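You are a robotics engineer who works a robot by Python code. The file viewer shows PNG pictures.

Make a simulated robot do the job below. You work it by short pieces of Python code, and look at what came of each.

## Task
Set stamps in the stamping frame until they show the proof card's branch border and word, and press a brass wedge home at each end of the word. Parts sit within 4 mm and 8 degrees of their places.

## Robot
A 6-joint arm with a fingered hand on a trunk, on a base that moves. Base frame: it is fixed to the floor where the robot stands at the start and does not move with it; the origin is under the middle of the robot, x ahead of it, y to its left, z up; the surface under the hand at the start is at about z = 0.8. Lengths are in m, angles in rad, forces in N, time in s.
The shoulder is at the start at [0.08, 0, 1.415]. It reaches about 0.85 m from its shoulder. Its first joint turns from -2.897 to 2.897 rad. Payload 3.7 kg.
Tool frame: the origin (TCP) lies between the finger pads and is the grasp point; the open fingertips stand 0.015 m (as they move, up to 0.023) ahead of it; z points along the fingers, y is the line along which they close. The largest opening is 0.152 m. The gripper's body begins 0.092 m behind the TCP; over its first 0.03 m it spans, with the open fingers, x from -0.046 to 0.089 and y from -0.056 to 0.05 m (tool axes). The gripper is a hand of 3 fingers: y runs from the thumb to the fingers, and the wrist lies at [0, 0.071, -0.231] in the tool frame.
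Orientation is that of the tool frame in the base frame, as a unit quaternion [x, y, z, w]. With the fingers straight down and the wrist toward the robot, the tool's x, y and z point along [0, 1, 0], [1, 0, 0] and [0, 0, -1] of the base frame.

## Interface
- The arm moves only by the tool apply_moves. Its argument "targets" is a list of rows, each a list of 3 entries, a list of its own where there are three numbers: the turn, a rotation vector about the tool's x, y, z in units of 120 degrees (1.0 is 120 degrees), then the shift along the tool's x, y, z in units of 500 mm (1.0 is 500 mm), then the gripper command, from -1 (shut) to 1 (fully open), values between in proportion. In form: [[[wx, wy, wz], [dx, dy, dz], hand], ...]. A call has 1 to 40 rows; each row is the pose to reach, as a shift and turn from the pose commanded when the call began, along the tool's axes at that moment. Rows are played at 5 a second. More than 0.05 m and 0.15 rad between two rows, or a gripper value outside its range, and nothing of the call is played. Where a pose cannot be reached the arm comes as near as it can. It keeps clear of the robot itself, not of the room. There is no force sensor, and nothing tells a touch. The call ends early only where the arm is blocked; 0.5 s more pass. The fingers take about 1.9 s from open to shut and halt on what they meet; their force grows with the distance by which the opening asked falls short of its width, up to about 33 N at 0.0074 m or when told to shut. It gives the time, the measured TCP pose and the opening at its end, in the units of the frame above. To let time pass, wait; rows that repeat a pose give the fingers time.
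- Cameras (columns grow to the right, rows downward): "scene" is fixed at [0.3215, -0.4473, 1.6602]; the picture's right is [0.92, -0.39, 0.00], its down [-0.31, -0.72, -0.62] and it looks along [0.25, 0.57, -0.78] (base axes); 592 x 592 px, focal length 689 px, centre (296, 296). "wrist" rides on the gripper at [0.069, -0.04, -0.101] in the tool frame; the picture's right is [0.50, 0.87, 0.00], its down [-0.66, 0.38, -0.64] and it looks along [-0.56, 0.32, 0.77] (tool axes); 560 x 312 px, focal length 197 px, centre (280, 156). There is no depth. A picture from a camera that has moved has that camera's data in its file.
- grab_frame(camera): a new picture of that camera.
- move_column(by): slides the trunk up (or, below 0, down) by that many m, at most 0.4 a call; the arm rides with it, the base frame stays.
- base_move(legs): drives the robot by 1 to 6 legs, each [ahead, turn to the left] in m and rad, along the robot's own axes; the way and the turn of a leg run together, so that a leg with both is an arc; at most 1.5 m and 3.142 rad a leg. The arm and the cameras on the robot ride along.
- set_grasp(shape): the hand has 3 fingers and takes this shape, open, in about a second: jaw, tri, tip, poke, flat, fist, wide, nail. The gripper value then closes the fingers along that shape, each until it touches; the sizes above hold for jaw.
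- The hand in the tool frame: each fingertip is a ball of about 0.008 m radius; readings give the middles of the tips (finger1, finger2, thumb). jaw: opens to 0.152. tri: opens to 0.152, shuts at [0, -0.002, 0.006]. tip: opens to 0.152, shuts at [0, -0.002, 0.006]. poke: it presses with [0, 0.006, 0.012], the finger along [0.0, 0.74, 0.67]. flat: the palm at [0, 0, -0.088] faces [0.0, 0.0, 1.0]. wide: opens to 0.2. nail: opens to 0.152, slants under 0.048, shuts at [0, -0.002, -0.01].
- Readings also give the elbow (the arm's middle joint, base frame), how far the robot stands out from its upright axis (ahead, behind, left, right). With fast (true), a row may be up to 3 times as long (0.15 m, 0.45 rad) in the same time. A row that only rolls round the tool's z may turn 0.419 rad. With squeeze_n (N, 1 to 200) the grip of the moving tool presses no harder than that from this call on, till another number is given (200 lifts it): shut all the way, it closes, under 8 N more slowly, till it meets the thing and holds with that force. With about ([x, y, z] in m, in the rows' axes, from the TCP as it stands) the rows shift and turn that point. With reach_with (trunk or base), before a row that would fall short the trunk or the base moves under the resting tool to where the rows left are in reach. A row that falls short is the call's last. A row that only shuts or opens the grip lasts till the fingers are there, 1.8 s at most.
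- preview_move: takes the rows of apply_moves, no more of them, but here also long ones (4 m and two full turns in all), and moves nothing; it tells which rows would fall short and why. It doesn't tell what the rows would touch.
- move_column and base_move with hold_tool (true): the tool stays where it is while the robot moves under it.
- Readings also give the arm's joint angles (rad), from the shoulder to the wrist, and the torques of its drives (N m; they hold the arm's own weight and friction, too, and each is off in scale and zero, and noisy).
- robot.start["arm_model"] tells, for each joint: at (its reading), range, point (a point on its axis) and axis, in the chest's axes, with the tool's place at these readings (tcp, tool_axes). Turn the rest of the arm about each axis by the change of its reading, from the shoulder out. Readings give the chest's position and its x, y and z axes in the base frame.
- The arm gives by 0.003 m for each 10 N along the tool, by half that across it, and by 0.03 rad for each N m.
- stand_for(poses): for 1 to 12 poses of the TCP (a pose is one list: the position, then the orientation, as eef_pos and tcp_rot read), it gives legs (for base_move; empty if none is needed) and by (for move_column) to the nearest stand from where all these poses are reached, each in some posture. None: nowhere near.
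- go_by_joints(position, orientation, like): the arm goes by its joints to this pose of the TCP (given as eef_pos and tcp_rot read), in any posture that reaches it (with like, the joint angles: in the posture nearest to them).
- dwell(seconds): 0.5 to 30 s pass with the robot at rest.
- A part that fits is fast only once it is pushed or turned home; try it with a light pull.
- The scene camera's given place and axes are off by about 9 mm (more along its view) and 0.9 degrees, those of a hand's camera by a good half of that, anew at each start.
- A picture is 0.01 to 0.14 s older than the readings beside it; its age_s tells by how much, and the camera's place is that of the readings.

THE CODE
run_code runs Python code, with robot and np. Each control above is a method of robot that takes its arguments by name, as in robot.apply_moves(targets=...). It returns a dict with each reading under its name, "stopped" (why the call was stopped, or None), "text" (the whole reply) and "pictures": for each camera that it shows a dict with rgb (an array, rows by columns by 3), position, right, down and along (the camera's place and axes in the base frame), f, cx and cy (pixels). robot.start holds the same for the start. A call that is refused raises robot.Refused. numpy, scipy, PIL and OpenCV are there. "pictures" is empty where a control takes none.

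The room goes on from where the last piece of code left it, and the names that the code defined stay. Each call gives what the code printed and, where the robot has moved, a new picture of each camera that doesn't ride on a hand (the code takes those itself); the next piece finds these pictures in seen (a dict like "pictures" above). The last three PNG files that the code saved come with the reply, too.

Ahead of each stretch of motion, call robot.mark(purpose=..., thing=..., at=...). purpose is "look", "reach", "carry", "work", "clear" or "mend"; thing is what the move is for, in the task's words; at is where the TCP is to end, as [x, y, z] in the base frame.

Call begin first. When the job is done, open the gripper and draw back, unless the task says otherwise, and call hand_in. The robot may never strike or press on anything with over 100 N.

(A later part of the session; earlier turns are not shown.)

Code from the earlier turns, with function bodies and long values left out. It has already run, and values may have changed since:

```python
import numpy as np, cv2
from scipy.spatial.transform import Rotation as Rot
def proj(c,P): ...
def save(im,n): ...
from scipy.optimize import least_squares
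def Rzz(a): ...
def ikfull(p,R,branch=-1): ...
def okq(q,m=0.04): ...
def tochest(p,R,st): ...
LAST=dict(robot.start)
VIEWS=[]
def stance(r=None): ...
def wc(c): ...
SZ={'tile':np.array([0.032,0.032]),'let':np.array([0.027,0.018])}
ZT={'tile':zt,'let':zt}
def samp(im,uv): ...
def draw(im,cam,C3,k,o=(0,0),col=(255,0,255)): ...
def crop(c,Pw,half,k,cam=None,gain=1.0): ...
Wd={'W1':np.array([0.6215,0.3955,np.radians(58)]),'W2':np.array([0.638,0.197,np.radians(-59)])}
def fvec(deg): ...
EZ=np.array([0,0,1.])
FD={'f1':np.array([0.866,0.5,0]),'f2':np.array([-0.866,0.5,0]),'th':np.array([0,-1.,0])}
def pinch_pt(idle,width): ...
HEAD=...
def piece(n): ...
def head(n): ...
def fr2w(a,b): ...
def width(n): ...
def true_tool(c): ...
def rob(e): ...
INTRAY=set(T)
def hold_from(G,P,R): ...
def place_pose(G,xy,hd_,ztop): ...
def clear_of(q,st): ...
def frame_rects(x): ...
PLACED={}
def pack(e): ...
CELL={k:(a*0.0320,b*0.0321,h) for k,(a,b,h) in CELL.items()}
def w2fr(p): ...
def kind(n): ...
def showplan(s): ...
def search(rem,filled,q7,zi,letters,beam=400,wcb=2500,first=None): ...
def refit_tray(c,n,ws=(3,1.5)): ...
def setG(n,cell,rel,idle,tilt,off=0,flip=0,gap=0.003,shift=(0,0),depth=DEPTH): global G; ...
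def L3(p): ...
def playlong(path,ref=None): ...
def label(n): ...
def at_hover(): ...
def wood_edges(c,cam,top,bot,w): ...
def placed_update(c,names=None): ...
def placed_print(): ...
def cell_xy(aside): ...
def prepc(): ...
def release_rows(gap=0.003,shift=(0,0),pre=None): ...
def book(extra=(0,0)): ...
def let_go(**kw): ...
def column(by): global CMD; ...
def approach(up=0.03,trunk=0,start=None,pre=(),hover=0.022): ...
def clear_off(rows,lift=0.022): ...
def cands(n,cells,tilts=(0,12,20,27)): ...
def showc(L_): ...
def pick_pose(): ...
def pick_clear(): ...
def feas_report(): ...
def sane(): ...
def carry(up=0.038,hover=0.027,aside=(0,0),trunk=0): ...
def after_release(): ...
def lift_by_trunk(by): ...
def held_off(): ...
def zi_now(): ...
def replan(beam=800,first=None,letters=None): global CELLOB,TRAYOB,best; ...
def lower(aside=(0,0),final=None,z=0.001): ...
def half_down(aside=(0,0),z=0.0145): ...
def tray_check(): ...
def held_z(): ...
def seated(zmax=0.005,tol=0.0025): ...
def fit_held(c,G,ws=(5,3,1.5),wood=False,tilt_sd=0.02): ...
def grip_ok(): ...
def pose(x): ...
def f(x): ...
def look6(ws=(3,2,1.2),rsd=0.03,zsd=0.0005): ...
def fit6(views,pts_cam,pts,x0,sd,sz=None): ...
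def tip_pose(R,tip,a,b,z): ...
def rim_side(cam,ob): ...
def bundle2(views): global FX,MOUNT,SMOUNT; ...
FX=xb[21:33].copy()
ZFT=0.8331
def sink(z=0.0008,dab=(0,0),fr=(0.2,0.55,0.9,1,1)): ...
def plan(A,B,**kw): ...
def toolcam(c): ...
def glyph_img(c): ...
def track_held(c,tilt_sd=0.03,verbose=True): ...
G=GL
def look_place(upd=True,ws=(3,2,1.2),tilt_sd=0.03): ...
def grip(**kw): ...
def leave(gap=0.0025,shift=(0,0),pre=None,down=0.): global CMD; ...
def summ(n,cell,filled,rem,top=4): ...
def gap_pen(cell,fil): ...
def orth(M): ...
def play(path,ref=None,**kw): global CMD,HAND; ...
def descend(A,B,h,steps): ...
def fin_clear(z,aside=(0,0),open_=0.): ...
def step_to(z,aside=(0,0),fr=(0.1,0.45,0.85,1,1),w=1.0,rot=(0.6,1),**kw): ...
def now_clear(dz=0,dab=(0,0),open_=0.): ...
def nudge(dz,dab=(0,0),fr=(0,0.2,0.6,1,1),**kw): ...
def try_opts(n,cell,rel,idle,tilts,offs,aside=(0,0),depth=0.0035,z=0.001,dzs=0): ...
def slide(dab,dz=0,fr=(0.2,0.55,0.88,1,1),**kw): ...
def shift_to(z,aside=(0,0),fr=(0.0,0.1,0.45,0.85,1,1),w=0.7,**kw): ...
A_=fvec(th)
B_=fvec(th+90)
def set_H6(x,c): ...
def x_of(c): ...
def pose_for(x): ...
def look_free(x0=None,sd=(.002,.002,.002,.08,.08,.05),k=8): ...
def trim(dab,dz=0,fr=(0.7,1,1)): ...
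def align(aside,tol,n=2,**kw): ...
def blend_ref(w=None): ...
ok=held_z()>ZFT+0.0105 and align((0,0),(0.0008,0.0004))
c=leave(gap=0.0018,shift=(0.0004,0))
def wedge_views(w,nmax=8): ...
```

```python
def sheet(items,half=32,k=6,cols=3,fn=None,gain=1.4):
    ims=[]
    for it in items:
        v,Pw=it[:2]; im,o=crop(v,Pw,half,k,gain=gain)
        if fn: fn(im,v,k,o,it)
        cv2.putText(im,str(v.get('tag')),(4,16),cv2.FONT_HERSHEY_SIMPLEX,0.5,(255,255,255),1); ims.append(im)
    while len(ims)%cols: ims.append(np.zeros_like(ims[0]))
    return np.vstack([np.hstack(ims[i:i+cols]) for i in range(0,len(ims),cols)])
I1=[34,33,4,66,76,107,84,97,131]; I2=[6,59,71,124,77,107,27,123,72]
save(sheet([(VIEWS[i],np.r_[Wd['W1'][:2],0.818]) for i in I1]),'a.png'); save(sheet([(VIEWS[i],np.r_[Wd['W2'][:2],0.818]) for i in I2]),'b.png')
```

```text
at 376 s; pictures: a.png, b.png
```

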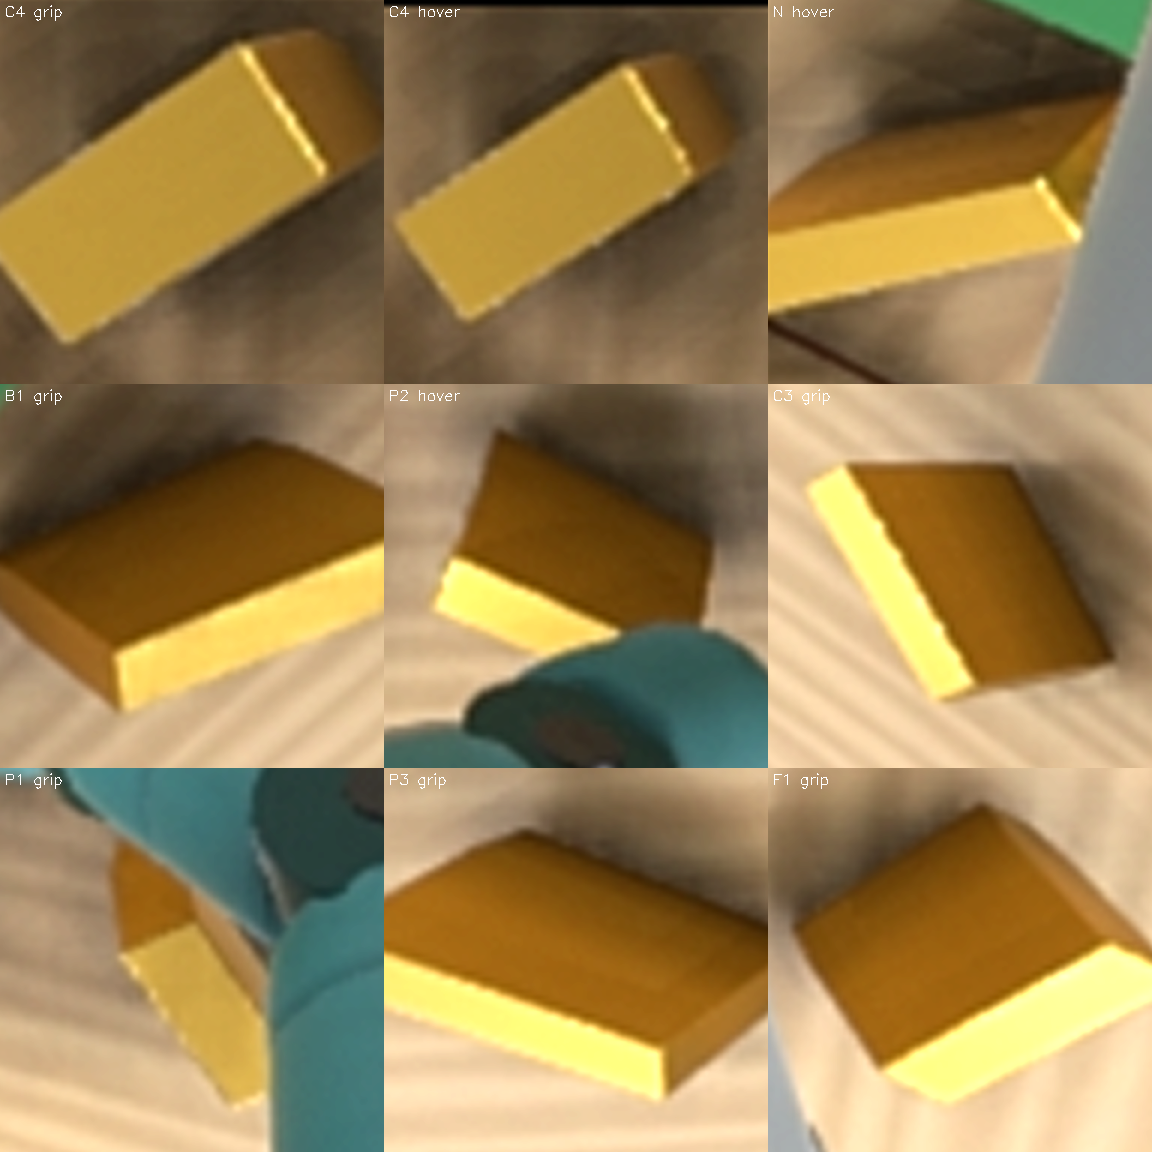

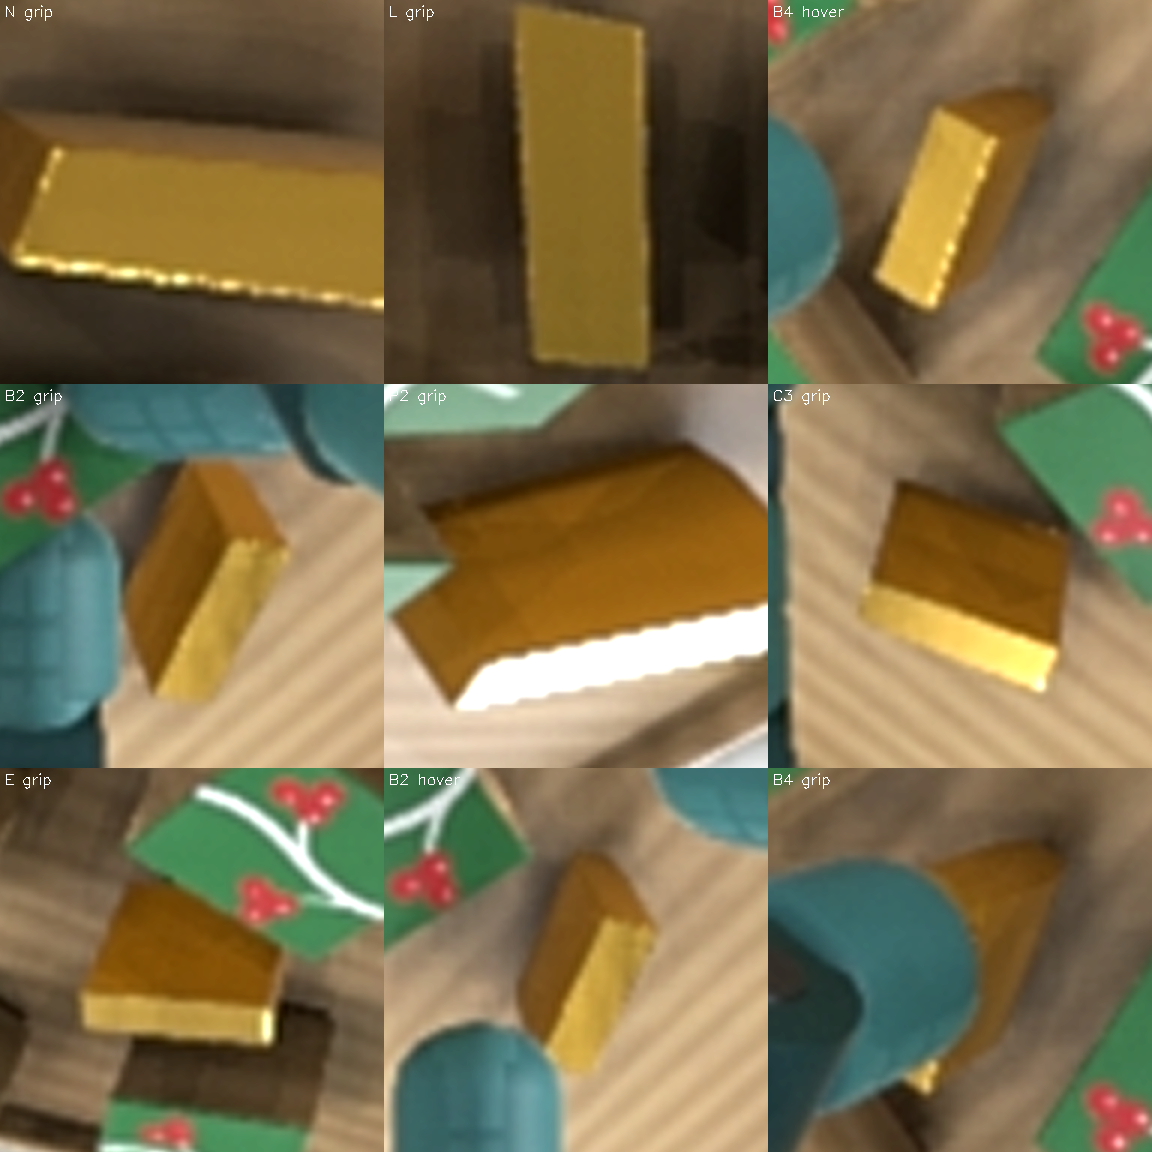

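```python
from scipy.spatial import ConvexHull
def goldmap(v):
    if 'gold' not in v:
        im=v['rgb'].astype(np.float32); v['gold']=(im[...,0]-im[...,2])/(im[...,0]+8)
    return v['gold']
def wverts(s):
    L_,Wt,H_,h1,Lb,Wb,ob_=s
    return np.array([[i*L_/2,j*Wt/2,z] for z in(0,-h1) for i,j in((1,1),(-1,1),(-1,-1),(1,-1))]+[[i*Lb/2,ob_+j*Wb/2,-H_] for i,j in((1,1),(-1,1),(-1,-1),(1,-1))])
def sil_edges(v,cam,Vw,w,step=2.0):
    q=proj(cam,Vw); hv_=ConvexHull(q).vertices; g=goldmap(v); out=[]; ts=np.arange(-w,w+0.01,0.25); rgb=v['rgb'].astype(np.float32)
    for i,j in zip(hv_,np.roll(hv_,-1)):
        d=q[j]-q[i]; l=np.linalg.norm(d)
        if l<2: continue
        t=d/l; nn=np.array([t[1],-t[0]]); nn*=np.sign(nn@(q[i]-q.mean(0)))
        for s in np.arange(1.2,l-1.19,step):
            p=q[i]+s*t
            if not(w+3<p[0]<556-w and w+3<p[1]<308-w): continue
            pr=samp(g,p+ts[:,None]*nn); dv=pr[:-4]-pr[4:]; k=int(np.argmax(dv))
            if dv[k]<0.09 or k in(0,len(dv)-1): continue
            u=p+ts[k+2]*nn; gi,go=samp(g,np.array([u-1.6*nn,u+1.6*nn]))
            if gi<0.55 or gi-go<0.15 or go<0.0 and not v.get('any'): continue
            out.append((i,j,u))
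    return out
def sil_res(cam,Vw,ob):
    I,J,U=ob; q=proj(cam,Vw); t=q[J]-q[I]; t/=np.linalg.norm(t,axis=1)[:,None]; d=U-q[I]; return d[:,0]*t[:,1]-d[:,1]*t[:,0]
VW={'W1':[34,33,4,66,65,76,107,106,84,97,96,131,130],'W2':[6,5,7,59,58,71,124,123,77,76,107,106,27,26]}
x=np.r_[0.0257,0.009,0.0215,0.008,0.025,0.0065,0.0,ZT['wed'],Wd['W1'],Wd['W2']]
def Vw_(x,k): return np.r_[x[8+3*k:10+3*k],x[7]]+wverts(x[:7])@Rzz(x[10+3*k]).T
x0=x.copy()
for w in (3,2,1.5,1.5):
    obs=[]
    for k,n in enumerate(VW):
        for i in VW[n]:
            e=sil_edges(VIEWS[i],wc(VIEWS[i]),Vw_(x,k),w)
            if len(e)>5: obs.append((k,wc(VIEWS[i]),pack(e)))
    s=least_squares(lambda y: np.concatenate([rob(sil_res(cm,Vw_(y,k),ob_)/0.4) for k,cm,ob_ in obs]+[(y[:8]-x0[:8])/0.005]),x,x_scale=0.001); x=s.x
    print((x[:7]*1e3).round(2),x[7].round(4),x[8:].round(4),len(s.fun),'rms %.2f'%np.sqrt(np.mean(s.fun**2)))
xw=x.copy()
def fn(im,v,k,o,it):
    V_=Vw_(xw,it[2])
    for a in(0,4,8): draw(im,wc(v),V_[a:a+4],k,o,(255,0,255) if a==0 else (0,255,255))
save(sheet([(VIEWS[i],np.r_[Wd['W1'][:2],0.818],0) for i in (34,33,66,76,107,84)]+[(VIEWS[i],np.r_[Wd['W2'][:2],0.818],1) for i in (71,124,123)],fn=fn),'a.png')
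```

```text
[25.16  8.55 21.02  9.03 25.63  6.59 -0.2 ] 0.8274 [ 0.6224  0.3959  0.9861  0.6386  0.1979 -1.0278] 902 rms 0.79
[25.33  8.11 20.8  12.51 25.6   6.44 -0.13] 0.8272 [ 0.6225  0.3958  0.9841  0.6386  0.1978 -1.0481] 857 rms 0.69
[25.43  8.03 20.89 14.63 25.35  5.88 -0.12] 0.827 [ 0.6225  0.3958  0.984   0.6386  0.1978 -1.0527] 792 rms 0.61
[25.42  8.03 20.66 13.72 25.54  6.13 -0.11] 0.8269 [ 0.6225  0.3958  0.9868  0.6386  0.1978 -1.0533] 789 rms 0.61
at 376 s; pictures: a.png
```

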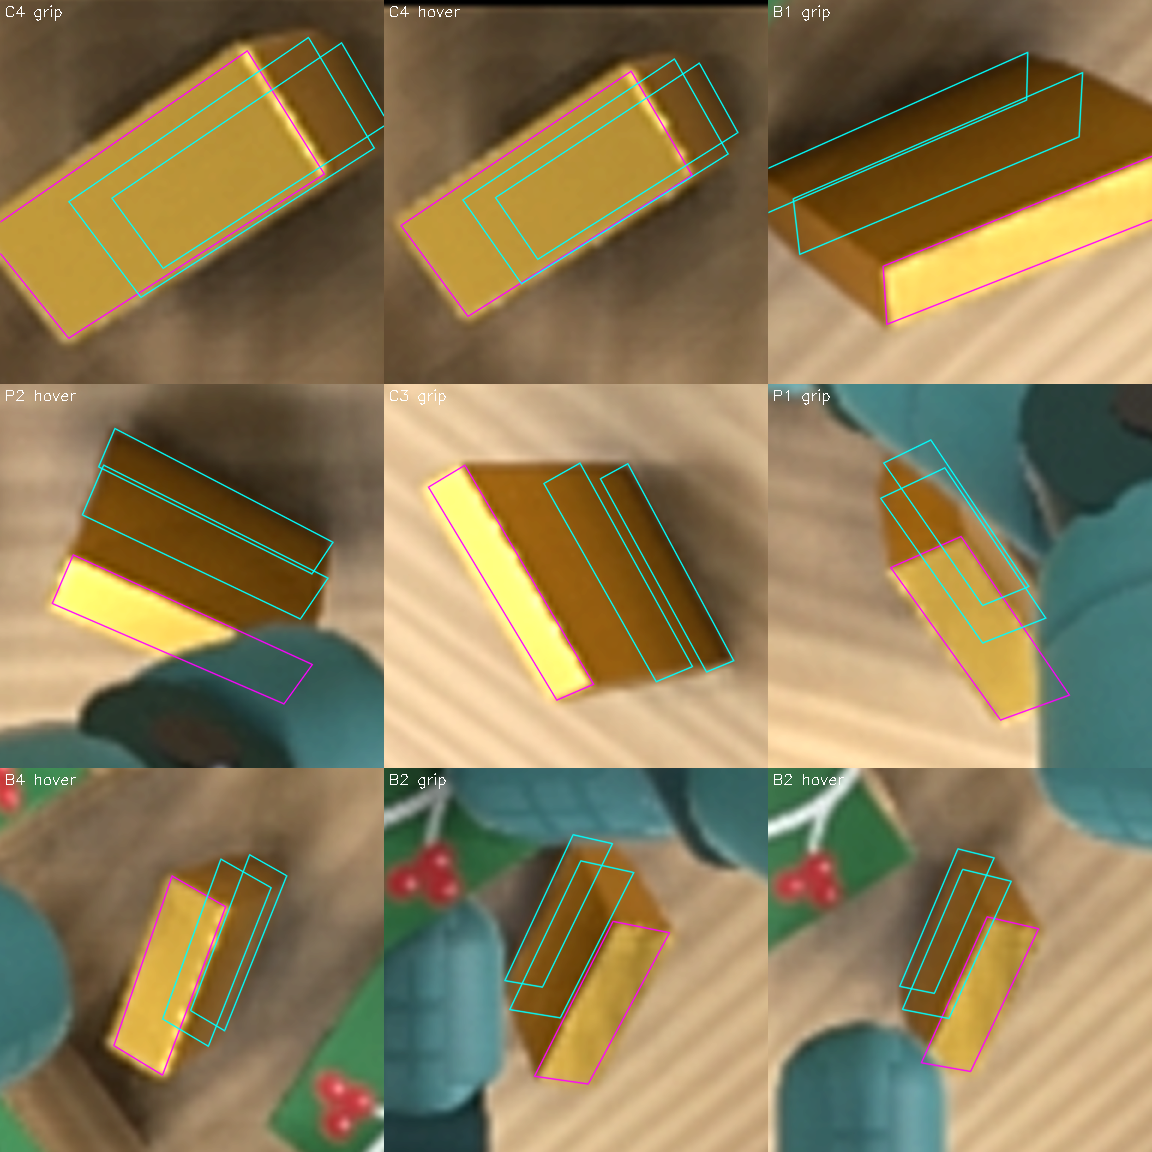

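```python
def slot_views(sgn):
    out=[]
    for i,v in enumerate(VIEWS):
        cam=wc(v); Pw=np.r_[fr2w(0,sgn*0.041),0.817]; u=proj(cam,Pw); dist=np.linalg.norm(Pw-cam['position'])
        if not(20<u[0]<540 and 20<u[1]<292) or (Pw-cam['position'])@cam['along']<0 or dist>0.3: continue
        d=(cam['position']-Pw)/dist; out.append((i,v['tag'],round(dist,2),np.round([d@A_,d@B_,d[2]],2).tolist(),u.round().astype(int).tolist()))
    return out
for sgn in (1,-1):
    print(sgn)
    for o_ in slot_views(sgn):
        if o_[3][1]*sgn<-0.15 and abs(o_[3][0])<0.6 and o_[0]<100: print(o_)
```

```text
1
(16, 'O place', np.float64(0.18), [-0.02, -0.76, 0.66], [275, 114])
(17, 'O place', np.float64(0.16), [-0.03, -0.83, 0.56], [274, 139])
(18, 'O set', np.float64(0.18), [-0.03, -0.73, 0.68], [273, 107])
(23, 'C2 place', np.float64(0.24), [0.4, -0.74, 0.54], [271, 213])
(24, 'C2 place', np.float64(0.23), [0.42, -0.75, 0.51], [273, 223])
(25, 'C2 set', np.float64(0.24), [0.39, -0.71, 0.59], [273, 205])
(29, 'E place', np.float64(0.19), [-0.34, -0.54, 0.77], [332, 147])
(30, 'E place', np.float64(0.18), [-0.33, -0.57, 0.75], [340, 148])
(31, 'E place', np.float64(0.17), [-0.37, -0.59, 0.72], [340, 159])
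(32, 'E set', np.float64(0.18), [-0.33, -0.51, 0.79], [328, 140])
(35, 'C4 place', np.float64(0.2), [-0.55, -0.5, 0.66], [394, 156])
(36, 'C4 place', np.float64(0.19), [-0.58, -0.53, 0.61], [402, 165])
(37, 'C4 set', np.float64(0.21), [-0.54, -0.49, 0.68], [388, 148])
(51, 'F2 place', np.float64(0.23), [0.05, -0.75, 0.66], [262, 207])
(52, 'F2 place', np.float64(0.23), [0.03, -0.76, 0.65], [261, 208])
(53, 'F2 place', np.float64(0.22), [0.03, -0.79, 0.62], [257, 218])
(54, 'F2 place', np.float64(0.22), [0.03, -0.79, 0.62], [257, 218])
(55, 'F2 place', np.float64(0.22), [0.03, -0.79, 0.61], [257, 219])
(56, 'F2 place', np.float64(0.21), [0.04, -0.81, 0.59], [254, 224])
(57, 'F2 set', np.float64(0.23), [0.03, -0.77, 0.64], [262, 212])
(60, 'L place', np.float64(0.18), [0.36, -0.37, 0.86], [181, 182])
(61, 'L place', np.float64(0.17), [0.37, -0.41, 0.83], [176, 193])
(62, 'L place', np.float64(0.16), [0.38, -0.4, 0.83], [176, 194])
(63, 'L place', np.float64(0.16), [0.4, -0.41, 0.82], [177, 199])
(64, 'L set', np.float64(0.17), [0.37, -0.38, 0.85], [178, 188])
(67, 'B1 place', np.float64(0.19), [0.58, -0.45, 0.69], [260, 178])
(68, 'B1 place', np.float64(0.19), [0.59, -0.39, 0.71], [259, 186])
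(70, 'B1 set', np.float64(0.19), [0.56, -0.37, 0.74], [258, 177])
(73, 'B4 place', np.float64(0.18), [-0.29, -0.56, 0.77], [237, 130])
(74, 'B4 place', np.float64(0.17), [-0.32, -0.61, 0.73], [226, 135])
(75, 'B4 set', np.float64(0.19), [-0.3, -0.56, 0.78], [238, 128])
(78, 'P2 place', np.float64(0.21), [-0.26, -0.79, 0.55], [224, 140])
(79, 'P2 place', np.float64(0.2), [-0.26, -0.82, 0.51], [227, 151])
(80, 'P2 place', np.float64(0.2), [-0.27, -0.83, 0.49], [225, 155])
(81, 'P2 place', np.float64(0.2), [-0.27, -0.84, 0.47], [226, 160])
(82, 'P2 set', np.float64(0.21), [-0.25, -0.81, 0.53], [228, 145])
(85, 'P1 place', np.float64(0.18), [-0.11, -0.53, 0.84], [407, 127])
(86, 'P1 place', np.float64(0.17), [-0.1, -0.59, 0.8], [417, 138])
(87, 'P1 place', np.float64(0.16), [-0.11, -0.6, 0.79], [419, 138])
(88, 'P1 set', np.float64(0.18), [-0.1, -0.56, 0.82], [411, 127])
(91, 'P4 place', np.float64(0.16), [-0.32, -0.45, 0.83], [210, 97])
(92, 'P4 place', np.float64(0.15), [-0.36, -0.52, 0.78], [204, 102])
(93, 'P4 place', np.float64(0.14), [-0.38, -0.55, 0.74], [200, 110])
(94, 'P4 place', np.float64(0.15), [-0.37, -0.59, 0.72], [204, 119])
(95, 'P4 set', np.float64(0.16), [-0.35, -0.54, 0.77], [208, 105])
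(98, 'P3 place', np.float64(0.16), [0.27, -0.44, 0.86], [335, 103])
(99, 'P3 place', np.float64(0.15), [0.3, -0.44, 0.84], [345, 105])
-1
(8, 'N over frame', np.float64(0.19), [-0.34, 0.4, 0.85], [251, 79])
(9, 'N at slot', np.float64(0.17), [-0.39, 0.44, 0.81], [236, 84])
(10, 'N in slot', np.float64(0.16), [-0.42, 0.46, 0.78], [227, 88])
(11, 'N set', np.float64(0.19), [-0.35, 0.4, 0.85], [250, 81])
at 376 s; pictures: none, as the robot has not moved
```

```python
def sheet2(items,half=36,k=6,cols=3,gam=0.55,fn=None):
    ims=[]
    for it in items:
        v,Pw=it[:2]; im,o=crop(v,Pw,half,k); im=(255*np.clip(im/200.,0,1)**gam).astype(np.uint8)
        if fn: fn(im,v,k,o,it)
        cv2.putText(im,str(v.get('tag')),(4,16),cv2.FONT_HERSHEY_SIMPLEX,0.5,(255,255,255),1); ims.append(im)
    while len(ims)%cols: ims.append(np.zeros_like(ims[0]))
    return np.vstack([np.hstack(ims[i:i+cols]) for i in range(0,len(ims),cols)])
def fs2(im,v,k,o,it):
    C_=frame_rects(FX)[2]
    for q in proj(wc(v),C_): cv2.circle(im,tuple(np.round((q-o)*k).astype(int)),2,(255,0,0),-1)
    for q in proj(wc(v),C_-[0,0,0.0103]): cv2.circle(im,tuple(np.round((q-o)*k).astype(int)),2,(0,255,255),-1)
eR=np.r_[fr2w(0,-0.041),0.817]; eL=np.r_[fr2w(0,0.041),0.817]
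tags=[v['tag'] for v in VIEWS]; print([(i,t) for i,t in enumerate(tags) if i>105])
save(sheet2([(VIEWS[i],eR) for i in (8,9,10,11,60,64,30,18,85)],fn=fs2),'a.png')
save(sheet2([(VIEWS[i],eL) for i in (8,9,108,112,113,126,129,133,138)],fn=fs2),'b.png')
```

```text
[(106, 'C3 hover'), (107, 'C3 grip'), (108, 'C3 place'), (109, 'C3 place'), (110, 'C3 place'), (111, 'C3 place'), (112, 'C3 place'), (113, 'C3 set'), (114, 'C1 hover'), (115, 'C1 grip'), (116, 'C1 place'), (117, 'C1 place'), (118, 'C1 place'), (119, 'C1 place'), (120, 'C1 place'), (121, 'C1 place'), (122, 'C1 set'), (123, 'B2 hover'), (124, 'B2 grip'), (125, 'B2 place'), (126, 'B2 place6'), (127, 'B2 place'), (128, 'B2 place6'), (129, 'B2 set'), (130, 'F1 hover'), (131, 'F1 grip'), (132, 'F1 place'), (133, 'F1 place'), (134, 'F1 place'), (135, 'F1 place'), (136, 'F1 place'), (137, 'F1 place6'), (138, 'F1 set')]
at 376 s; pictures: a.png, b.png
```

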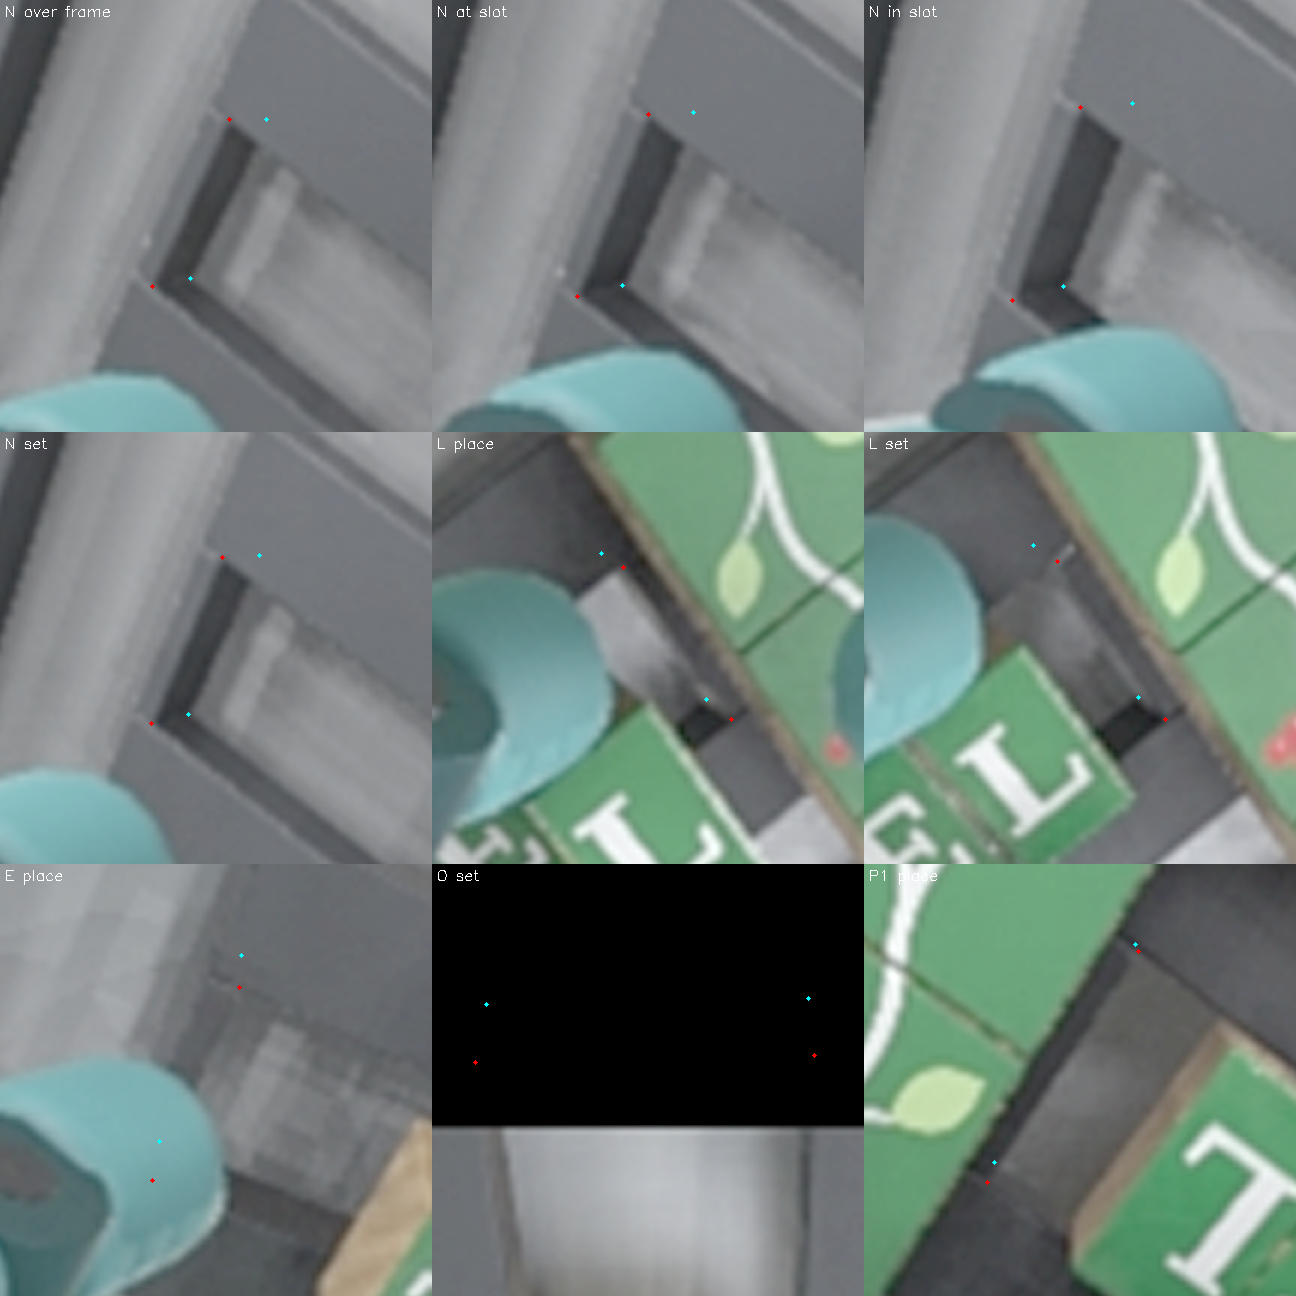

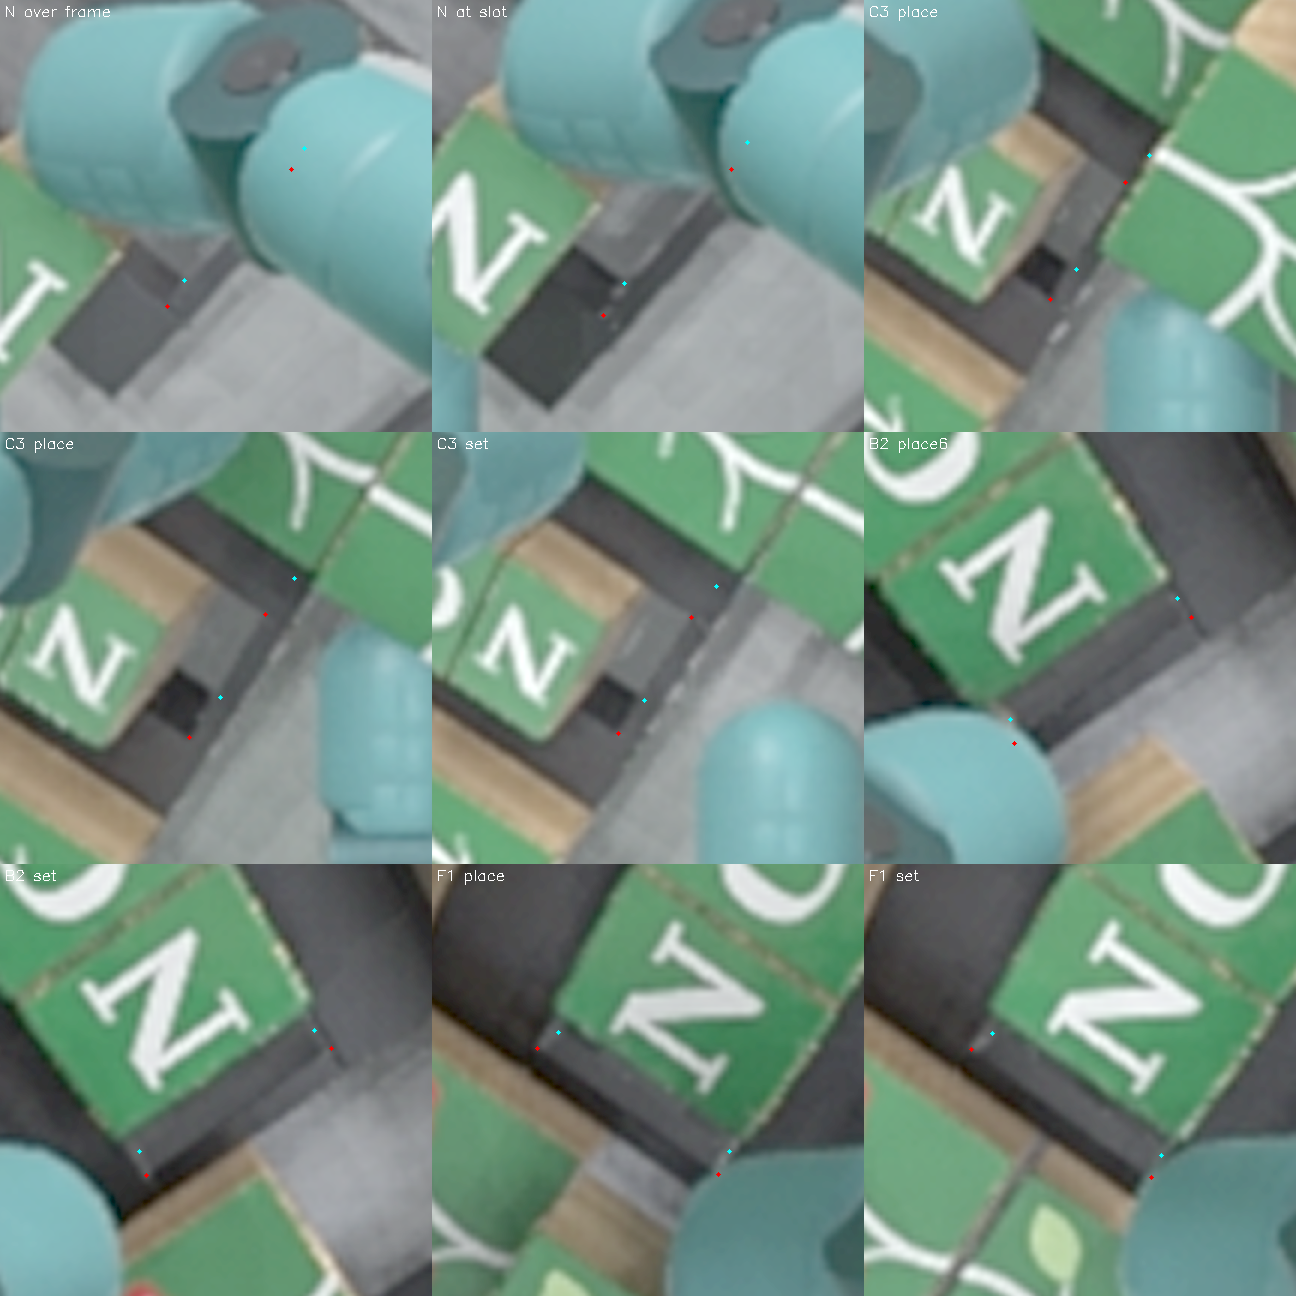

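```python
WF=[(0,1,2,3),(0,1,5,4),(1,2,6,5),(2,3,7,6),(3,0,4,7),(4,5,9,8),(5,6,10,9),(6,7,11,10),(7,4,8,11),(8,9,10,11)]
def vis_edges(Vw,cp):
    c0=Vw.mean(0); vis=[]
    for f_ in WF:
        P_=Vw[list(f_)]; n=np.cross(P_[2]-P_[0],P_[3]-P_[1]); n*=np.sign(n@(P_.mean(0)-c0)); d=cp-P_.mean(0); vis.append(n@d/np.linalg.norm(n)/np.linalg.norm(d))
    E={}
    for fi,f_ in enumerate(WF):
        for a,b in zip(f_,f_[1:]+f_[:1]): E.setdefault((min(a,b),max(a,b)),[]).append(fi)
    out=[]
    for e,(f1,f2) in E.items():
        v1,v2=vis[f1]>0,vis[f2]>0
        if v1!=v2: out.append((*e,True))
        elif v1 and v2 and 0 in(f1,f2) and min(vis[f1],vis[f2])>0.2: out.append((*e,False))
    return out
def is_gold(p): return p[0]>35 and p[0]>=p[1]*0.99 and (p[0]-p[2])>0.45*p[0]
def is_teal(p): return p[2]>p[0]*1.2 and p[1]>p[0]*1.2 and p[2]>0.8*p[1]
def wedge_edges(v,cam,Vw,w,step=1.5):
    q=proj(cam,Vw); out=[]; ts=np.arange(-w-1,w+1.01,0.25); rgb=v['rgb'].astype(np.float32); ch=[rgb[...,k] for k in range(3)]; cen=q.mean(0)
    col=lambda U: np.stack([samp(c_,U) for c_ in ch],-1)
    for i,j,sil in vis_edges(Vw,cam['position']):
        d=q[j]-q[i]; l=np.linalg.norm(d)
        if l<3: continue
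        t=d/l; nn=np.array([t[1],-t[0]]); nn*=np.sign(nn@(q[i]-(cen if sil else q[:4].mean(0))))
        for s in np.arange(1.3,l-1.29,step):
            p=q[i]+s*t
            if not(w+4<p[0]<555-w and w+4<p[1]<307-w): continue
            pr=col(p+ts[:,None]*nn); dv=np.linalg.norm(pr[:-6]-pr[6:],axis=1); best=None
            for k in range(1,len(dv)-1):
                if dv[k]<14 or dv[k]<dv[k-1] or dv[k]<dv[k+1]: continue
                u=p+ts[k+3]*nn; ci,co=col(np.array([u-1.5*nn,u+1.5*nn]))
                if not is_gold(ci): continue
                if sil and (is_teal(co) and not v.get('tealok') or (co[0]-co[2])>0.66*co[0]): continue
                if not sil and (not is_gold(co) or ci.sum()<co.sum()): continue
                sc_=dv[k]/(1+(ts[k+3]/w)**2)
                if best is None or sc_>best[0]: best=(sc_,u,ci,co)
            if best:
                _,u,ci,co=best; tt=np.arange(-1.5,1.51,0.25); a=(col(u+tt[:,None]*nn)-co)@(ci-co)/((ci-co)@(ci-co))
                out.append((i,j,u+nn*(np.trapezoid(np.clip(a,0,1),tt)-1.5)))
    return out
x=xw.copy(); x[1]=0.0087; x[7]=0.828; x[2]=0.0215; x0=x.copy()
for w in (2,1.5,1.2):
    obs=[]
    for k,n in enumerate(VW):
        for i in VW[n]:
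            e=wedge_edges(VIEWS[i],wc(VIEWS[i]),Vw_(x,k),w)
            if len(e)>5: obs.append((k,wc(VIEWS[i]),pack(e)))
    s=least_squares(lambda y: np.concatenate([rob(sil_res(cm,Vw_(y,k),ob_)/0.4) for k,cm,ob_ in obs]+[(y[:8]-x0[:8])/0.005]),x,x_scale=0.001); x=s.x
    print((x[:7]*1e3).round(2),x[7].round(4),x[8:].round(4),len(s.fun),'rms %.2f'%np.sqrt(np.mean(s.fun**2)))
xw=x.copy()
save(sheet([(VIEWS[i],np.r_[Wd['W1'][:2],0.818],0) for i in (34,33,66,76,107,84)]+[(VIEWS[i],np.r_[Wd['W2'][:2],0.818],1) for i in (71,124,123)],fn=fn),'a.png')
```

```text
[25.52  8.93 21.89 15.58 25.48  5.12 -0.08] 0.8276 [ 0.6226  0.3958  0.9885  0.6385  0.1978 -1.0603] 2355 rms 0.62
[25.54  8.91 21.93 16.19 25.42  5.09 -0.05] 0.8275 [ 0.6226  0.3957  0.988   0.6385  0.1977 -1.0591] 2337 rms 0.59
[25.51  8.91 21.96 16.25 25.46  5.03 -0.04] 0.8275 [ 0.6226  0.3958  0.988   0.6385  0.1977 -1.0585] 2304 rms 0.58
at 376 s; pictures: a.png
```

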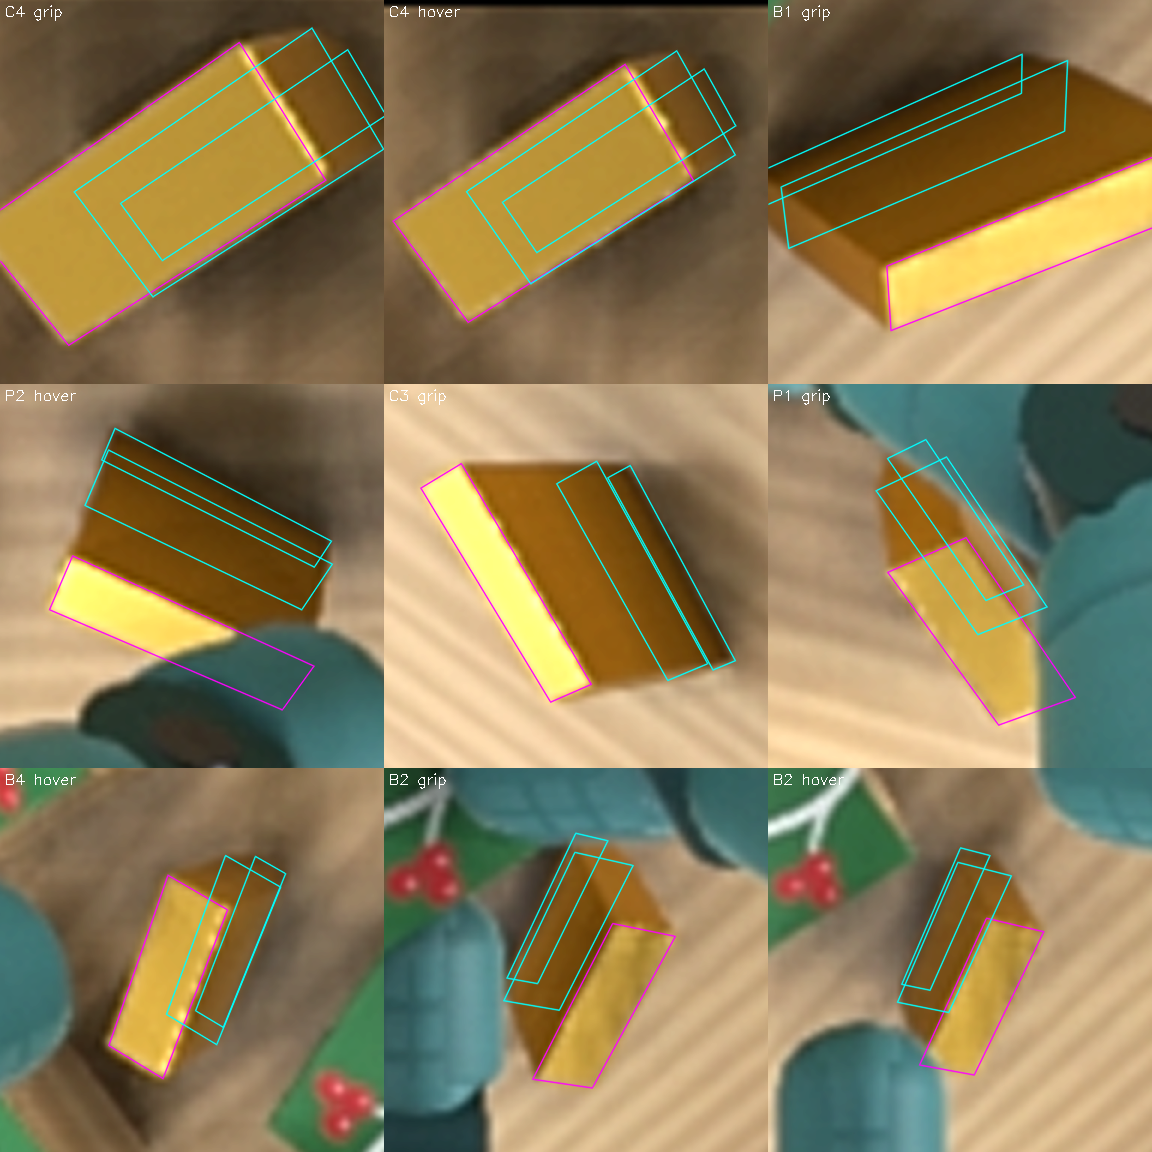

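```python
WS=xw[:7].copy(); WS[6]=0; SZ['wed']=np.array([0.0255,0.0089]); ZT['wed']=xw[7]; Wd['W1']=xw[8:11].copy(); Wd['W2']=xw[11:14].copy()
CELL['wL']=(0,0.0397,0); CELL['wR']=(0,-0.0385,0)
TRAYOB={n:(piece(n),SZ[kind(n)]+0.0004,ZT[kind(n)]) for n in list(INTRAY)+['W1','W2']}
st=stance(); print(st,LAST['joint angles'])
for n in ('W1','W2'):
  for cell in ('wL','wR'):
    for flip in (0,180):
      HEAD[n]=flip
      for rel in (90,270):
        for idle in FD:
          for tilt in (12,18,25):
            setG(n,cell,rel,idle,tilt,depth=0.0035); gp,gR=pick_pose(); hold_from(G,gp,gR); xy,hd_=cell_xy((0,0)); p,R=place_pose(G,xy,hd_,ZFT+0.005)
            qs_=[ikfull(*tochest(a_+dz*EZ,b_,st)) for a_,b_ in((gp,gR),(p,R)) for dz in(0,0.04)]
            if all(okq(q,0.04) for q in qs_) and min(clear_of(q,st)[0] for q in qs_)>0.035:
                print(n,cell,'flip',flip,'rel',rel,idle,'t',tilt,'q7 %.1f %.1f'%(qs_[0][6],qs_[2][6]),pick_clear(),fin_clear(0.005,open_=0.0015))
    HEAD[n]=0
```

```text
(0.0705, 0.1728, np.float64(0.16636522182663802), 1.2641) [1.061, 0.349, 0.0, 1.775, 0.812, -1.499, 2.302]
W1 wL flip 0 rel 270 f1 t 12 q7 2.0 1.8 {} {'N': 1.8, 'O': 0.4, 'E': 0.5, 'P4': -0.7, 'P3': 1.1, 'C3': 0.2, 'C1': 2.8, 'B2': -1.4, 'F1': -2.1}
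W1 wL flip 0 rel 270 f1 t 18 q7 2.0 1.8 {} {'N': 1.8, 'P4': -1.0, 'P3': 1.0, 'C3': -0.5, 'C1': 2.3, 'B2': -1.7, 'F1': -2.6}
W1 wL flip 0 rel 270 f1 t 25 q7 2.0 1.8 {} {'N': 1.7, 'P4': -1.6, 'P3': 0.8, 'C3': -1.4, 'C1': 1.8, 'B2': -2.0, 'F1': -3.3}
W1 wL flip 0 rel 270 th t 12 q7 -2.1 -2.3 {} {'N': 1.8, 'O': 0.4, 'E': 0.5, 'P4': -0.7, 'P3': -0.6, 'C3': 0.2, 'C1': 0.3, 'B2': -2.0, 'F1': -2.1}
W1 wL flip 0 rel 270 th t 18 q7 -2.0 -2.3 {} {'N': 1.8, 'P4': -1.0, 'P3': -0.9, 'C3': -0.5, 'C1': -0.4, 'B2': -2.5, 'F1': -2.6}
W1 wL flip 0 rel 270 th t 25 q7 -1.9 -2.2 {} {'N': 1.7, 'P4': -1.6, 'P3': -1.5, 'C3': -1.4, 'C1': -1.2, 'B2': -3.2, 'F1': -3.3}
W1 wR flip 0 rel 270 f1 t 12 q7 2.0 1.7 {} {'B3': 0.4, 'F2': 0.4, 'L': 2.3, 'P2': -1.1, 'P1': 0.9}
W1 wR flip 0 rel 270 f1 t 18 q7 2.0 1.6 {} {'B3': 1.6, 'F2': 1.5, 'L': 2.3, 'P2': -1.4, 'P1': 0.8}
W1 wR flip 0 rel 270 f1 t 25 q7 2.0 1.6 {} {'B3': 1.5, 'F2': 1.4, 'L': 2.4, 'P2': -1.9, 'P1': 0.6}
W1 wR flip 0 rel 270 th t 12 q7 -2.1 -2.3 {} {'B3': 0.4, 'F2': 0.4, 'L': 2.3, 'P2': -1.1, 'P1': -0.7}
W1 wR flip 0 rel 270 th t 18 q7 -2.0 -2.3 {} {'B3': 1.6, 'F2': 1.5, 'L': 2.3, 'P2': -1.4, 'P1': -1.0}
W1 wR flip 0 rel 270 th t 25 q7 -1.9 -2.2 {} {'B3': 1.5, 'F2': 1.4, 'L': 2.4, 'P2': -1.9, 'P1': -1.6}
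W2 wL flip 0 rel 90 f2 t 12 q7 -1.6 2.9 {} {'N': 1.2, 'P4': -0.7, 'P3': 1.1, 'B2': 0.5, 'F1': 0.4}
W2 wL flip 0 rel 90 f2 t 18 q7 -1.6 2.9 {} {'N': 1.2, 'P4': -1.0, 'P3': 1.0, 'B2': 0.5, 'F1': 0.3}
W2 wL flip 0 rel 90 f2 t 25 q7 -1.5 2.9 {} {'N': 1.3, 'P4': -1.6, 'P3': 0.8, 'B2': 0.4, 'F1': 0.2}
W2 wL flip 0 rel 270 f1 t 12 q7 -2.6 1.8 {} {'N': 1.8, 'O': 0.4, 'E': 0.5, 'P4': -0.7, 'P3': 1.1, 'C3': 0.2, 'C1': 2.8, 'B2': -1.4, 'F1': -2.1}
W2 wL flip 0 rel 270 f1 t 18 q7 -2.6 1.8 {} {'N': 1.8, 'P4': -1.0, 'P3': 1.0, 'C3': -0.5, 'C1': 2.3, 'B2': -1.7, 'F1': -2.6}
W2 wL flip 0 rel 270 f1 t 25 q7 -2.6 1.8 {} {'N': 1.7, 'P4': -1.6, 'P3': 0.8, 'C3': -1.4, 'C1': 1.8, 'B2': -2.0, 'F1': -3.3}
W2 wL flip 180 rel 270 th t 12 q7 2.6 -2.3 {} {'N': 1.8, 'O': 0.4, 'E': 0.5, 'P4': -0.7, 'P3': -0.6, 'C3': 0.2, 'C1': 0.3, 'B2': -2.0, 'F1': -2.1}
W2 wL flip 180 rel 270 th t 18 q7 2.5 -2.3 {} {'N': 1.8, 'P4': -1.0, 'P3': -0.9, 'C3': -0.5, 'C1': -0.4, 'B2': -2.5, 'F1': -2.6}
W2 wL flip 180 rel 270 th t 25 q7 2.4 -2.2 {} {'N': 1.7, 'P4': -1.6, 'P3': -1.5, 'C3': -1.4, 'C1': -1.2, 'B2': -3.2, 'F1': -3.3}
W2 wR flip 0 rel 90 f2 t 12 q7 -1.6 2.7 {} {'O': 0.8, 'E': 0.4, 'C4': 0.3, 'B3': -1.1, 'F2': -0.5, 'P2': -1.1, 'P1': 0.9}
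W2 wR flip 0 rel 90 f2 t 18 q7 -1.6 2.7 {} {'C2': 2.6, 'C4': -0.4, 'B3': -1.7, 'F2': -0.8, 'P2': -1.4, 'P1': 0.9}
W2 wR flip 0 rel 90 f2 t 25 q7 -1.5 2.6 {} {'C2': 1.9, 'C4': -1.3, 'B3': -2.3, 'F2': -1.2, 'P2': -1.9, 'P1': 0.7}
W2 wR flip 0 rel 270 f1 t 12 q7 -2.6 1.7 {} {'B3': 0.4, 'F2': 0.4, 'L': 2.3, 'P2': -1.1, 'P1': 0.9}
W2 wR flip 0 rel 270 f1 t 18 q7 -2.6 1.6 {} {'B3': 1.6, 'F2': 1.5, 'L': 2.3, 'P2': -1.4, 'P1': 0.8}
W2 wR flip 0 rel 270 f1 t 25 q7 -2.6 1.6 {} {'B3': 1.5, 'F2': 1.4, 'L': 2.4, 'P2': -1.9, 'P1': 0.6}
W2 wR flip 180 rel 270 th t 12 q7 2.6 -2.3 {} {'B3': 0.4, 'F2': 0.4, 'L': 2.3, 'P2': -1.1, 'P1': -0.7}
W2 wR flip 180 rel 270 th t 18 q7 2.5 -2.3 {} {'B3': 1.6, 'F2': 1.5, 'L': 2.3, 'P2': -1.4, 'P1': -1.0}
W2 wR flip 180 rel 270 th t 25 q7 2.4 -2.2 {} {'B3': 1.5, 'F2': 1.4, 'L': 2.4, 'P2': -1.9, 'P1': -1.6}
at 376 s; pictures: none, as the robot has not moved
```

```python
WV=wverts(WS)
def fit_wedge(c,p0,R0_,sd,ws=(3,2,1.2),cam=None):
    """pose of a wedge's top middle; sd: priors on shift and turn in the wedge's own axes"""
    cam=cam or wc(c); x=np.zeros(6); sd=np.array(sd)
    pose=lambda x:(p0+R0_@x[:3],R0_@Rot.from_rotvec(x[3:]).as_matrix())
    V=lambda x: pose(x)[0]+WV@pose(x)[1].T
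    for w in ws:
        e=wedge_edges(c,cam,V(x),w,1.0)
        if len(e)<6: print('wedge not seen'); return p0,R0_,[]
        ob_=pack(e); s=least_squares(lambda y: np.r_[rob(sil_res(cam,V(y),ob_)/0.45),y/sd],x,x_scale=0.001); x=s.x
    cov=np.linalg.inv(s.jac.T@s.jac)
    print('wedge fit n',len(e),'shift mm',(x[:3]*1e3).round(2),'deg',np.degrees(x[3:]).round(1),'sd',(np.sqrt(np.diag(cov))*[1e3,1e3,1e3,57,57,57]).round(2),'rms %.2f'%np.sqrt(np.mean(s.fun**2)))
    return (*pose(x),[u for _,_,u in e])
def show_wedge(c,p,R,pts,half=45,k=10,name='a.png',frame=False):
    V=p+WV@R.T; im,o=crop(c,V.mean(0),half,k,gain=1.4); cam=wc(c)
    draw(im,cam,V[:4],k,o); draw(im,cam,V[8:],k,o,(0,255,255))
    if frame:
        for C_ in frame_rects(FX)[1:3]: draw(im,cam,C_,k,o,(255,128,0))
    for u in pts: cv2.circle(im,tuple(np.round((u-o)*k).astype(int)),1,(255,0,0),-1)
    save(im,name)
def wedge_in_tray(c,n):
    p,R,pts=fit_wedge(c,np.r_[Wd[n][:2],ZT['wed']],Rzz(Wd[n][2]),(0.001,0.001,0.0003,0.002,0.002,0.01))
    Wd[n]=np.r_[p[:2],np.arctan2(R[1,0],R[0,0])]; show_wedge(c,p,R,pts,name='b.png')
    P,R=true_tool(c); gp,gR=pick_pose(); h=head(n)
    e=P+R@pinch_pt(G['idle'],width(n))-np.r_[Wd[n][:2],ZT['wed']-G['depth']]; print('pinch off: along %.2f across %.2f up %.2f'%(e@fvec(h)*1e3,e@fvec(h+90)*1e3,e[2]*1e3),'yaw',Rot.from_matrix(R@gR.T).as_rotvec().round(3)); return e
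print(label('W2'),kind('W2'))
HEAD['W2']=180; setG('W2','wL',270,'th',13,depth=0.0034); feas_report()
c=approach(up=0.008); e=wedge_in_tray(c,'W2')
```

```text
brass wedge wed
pick 0 ([0.27, 0.34, 0.0, 1.71, 0.51, -1.26, 2.57], True, [0.065, 0.788, 0.954])
pick 0.04 ([0.27, 0.38, 0.0, 1.8, 0.49, -1.38, 2.63], True, [0.074, 0.828, 0.961])
place 0 ([0.66, 0.43, 0.0, 1.59, -0.71, -1.4, -2.31], True, [0.104, 0.795, 0.968])
place 0.04 ([0.66, 0.47, 0.0, 1.67, -0.7, -1.5, -2.4], True, [0.124, 0.835, 0.976])
tray {} frame {'N': -1.4, 'O': -3.4, 'E': -2.5, 'P4': -3.4, 'P3': -3.3, 'C3': -2.6, 'C1': -2.5, 'B2': -4.4, 'F1': -4.5}
plan rows 11 card 0.047 low(mid) 0.827 elbow 0.956 bad [] qend [ 0.27  0.36  0.    1.76  0.5  -1.33  2.61]
t 378.4 stopped None lag mm [-0.1 -0.   0.9] [-0.002 -0.     0.008] w 0.0391 q [0.271, 0.361, 0.0, 1.761, 0.492, -1.326, 2.613] chest z 1.2641
localize n 6 rms 0.00 d [0. 0. 0. 0. 0. 0.]
hover offset mm [ 0.4  0.5 23.1] rot [ 0.0008  0.001  -0.0058]
wedge fit n 48 shift mm [ 0.74  0.07 -0.12] deg [-0.  -0.   0.1] sd [0.23 0.11 0.29 0.11 0.11 0.48] rms 0.58
pinch off: along 1.06 across -0.50 up 23.07 yaw [ 0.001  0.001 -0.007]
at 378 s; pictures: scene, a.png, b.png
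```

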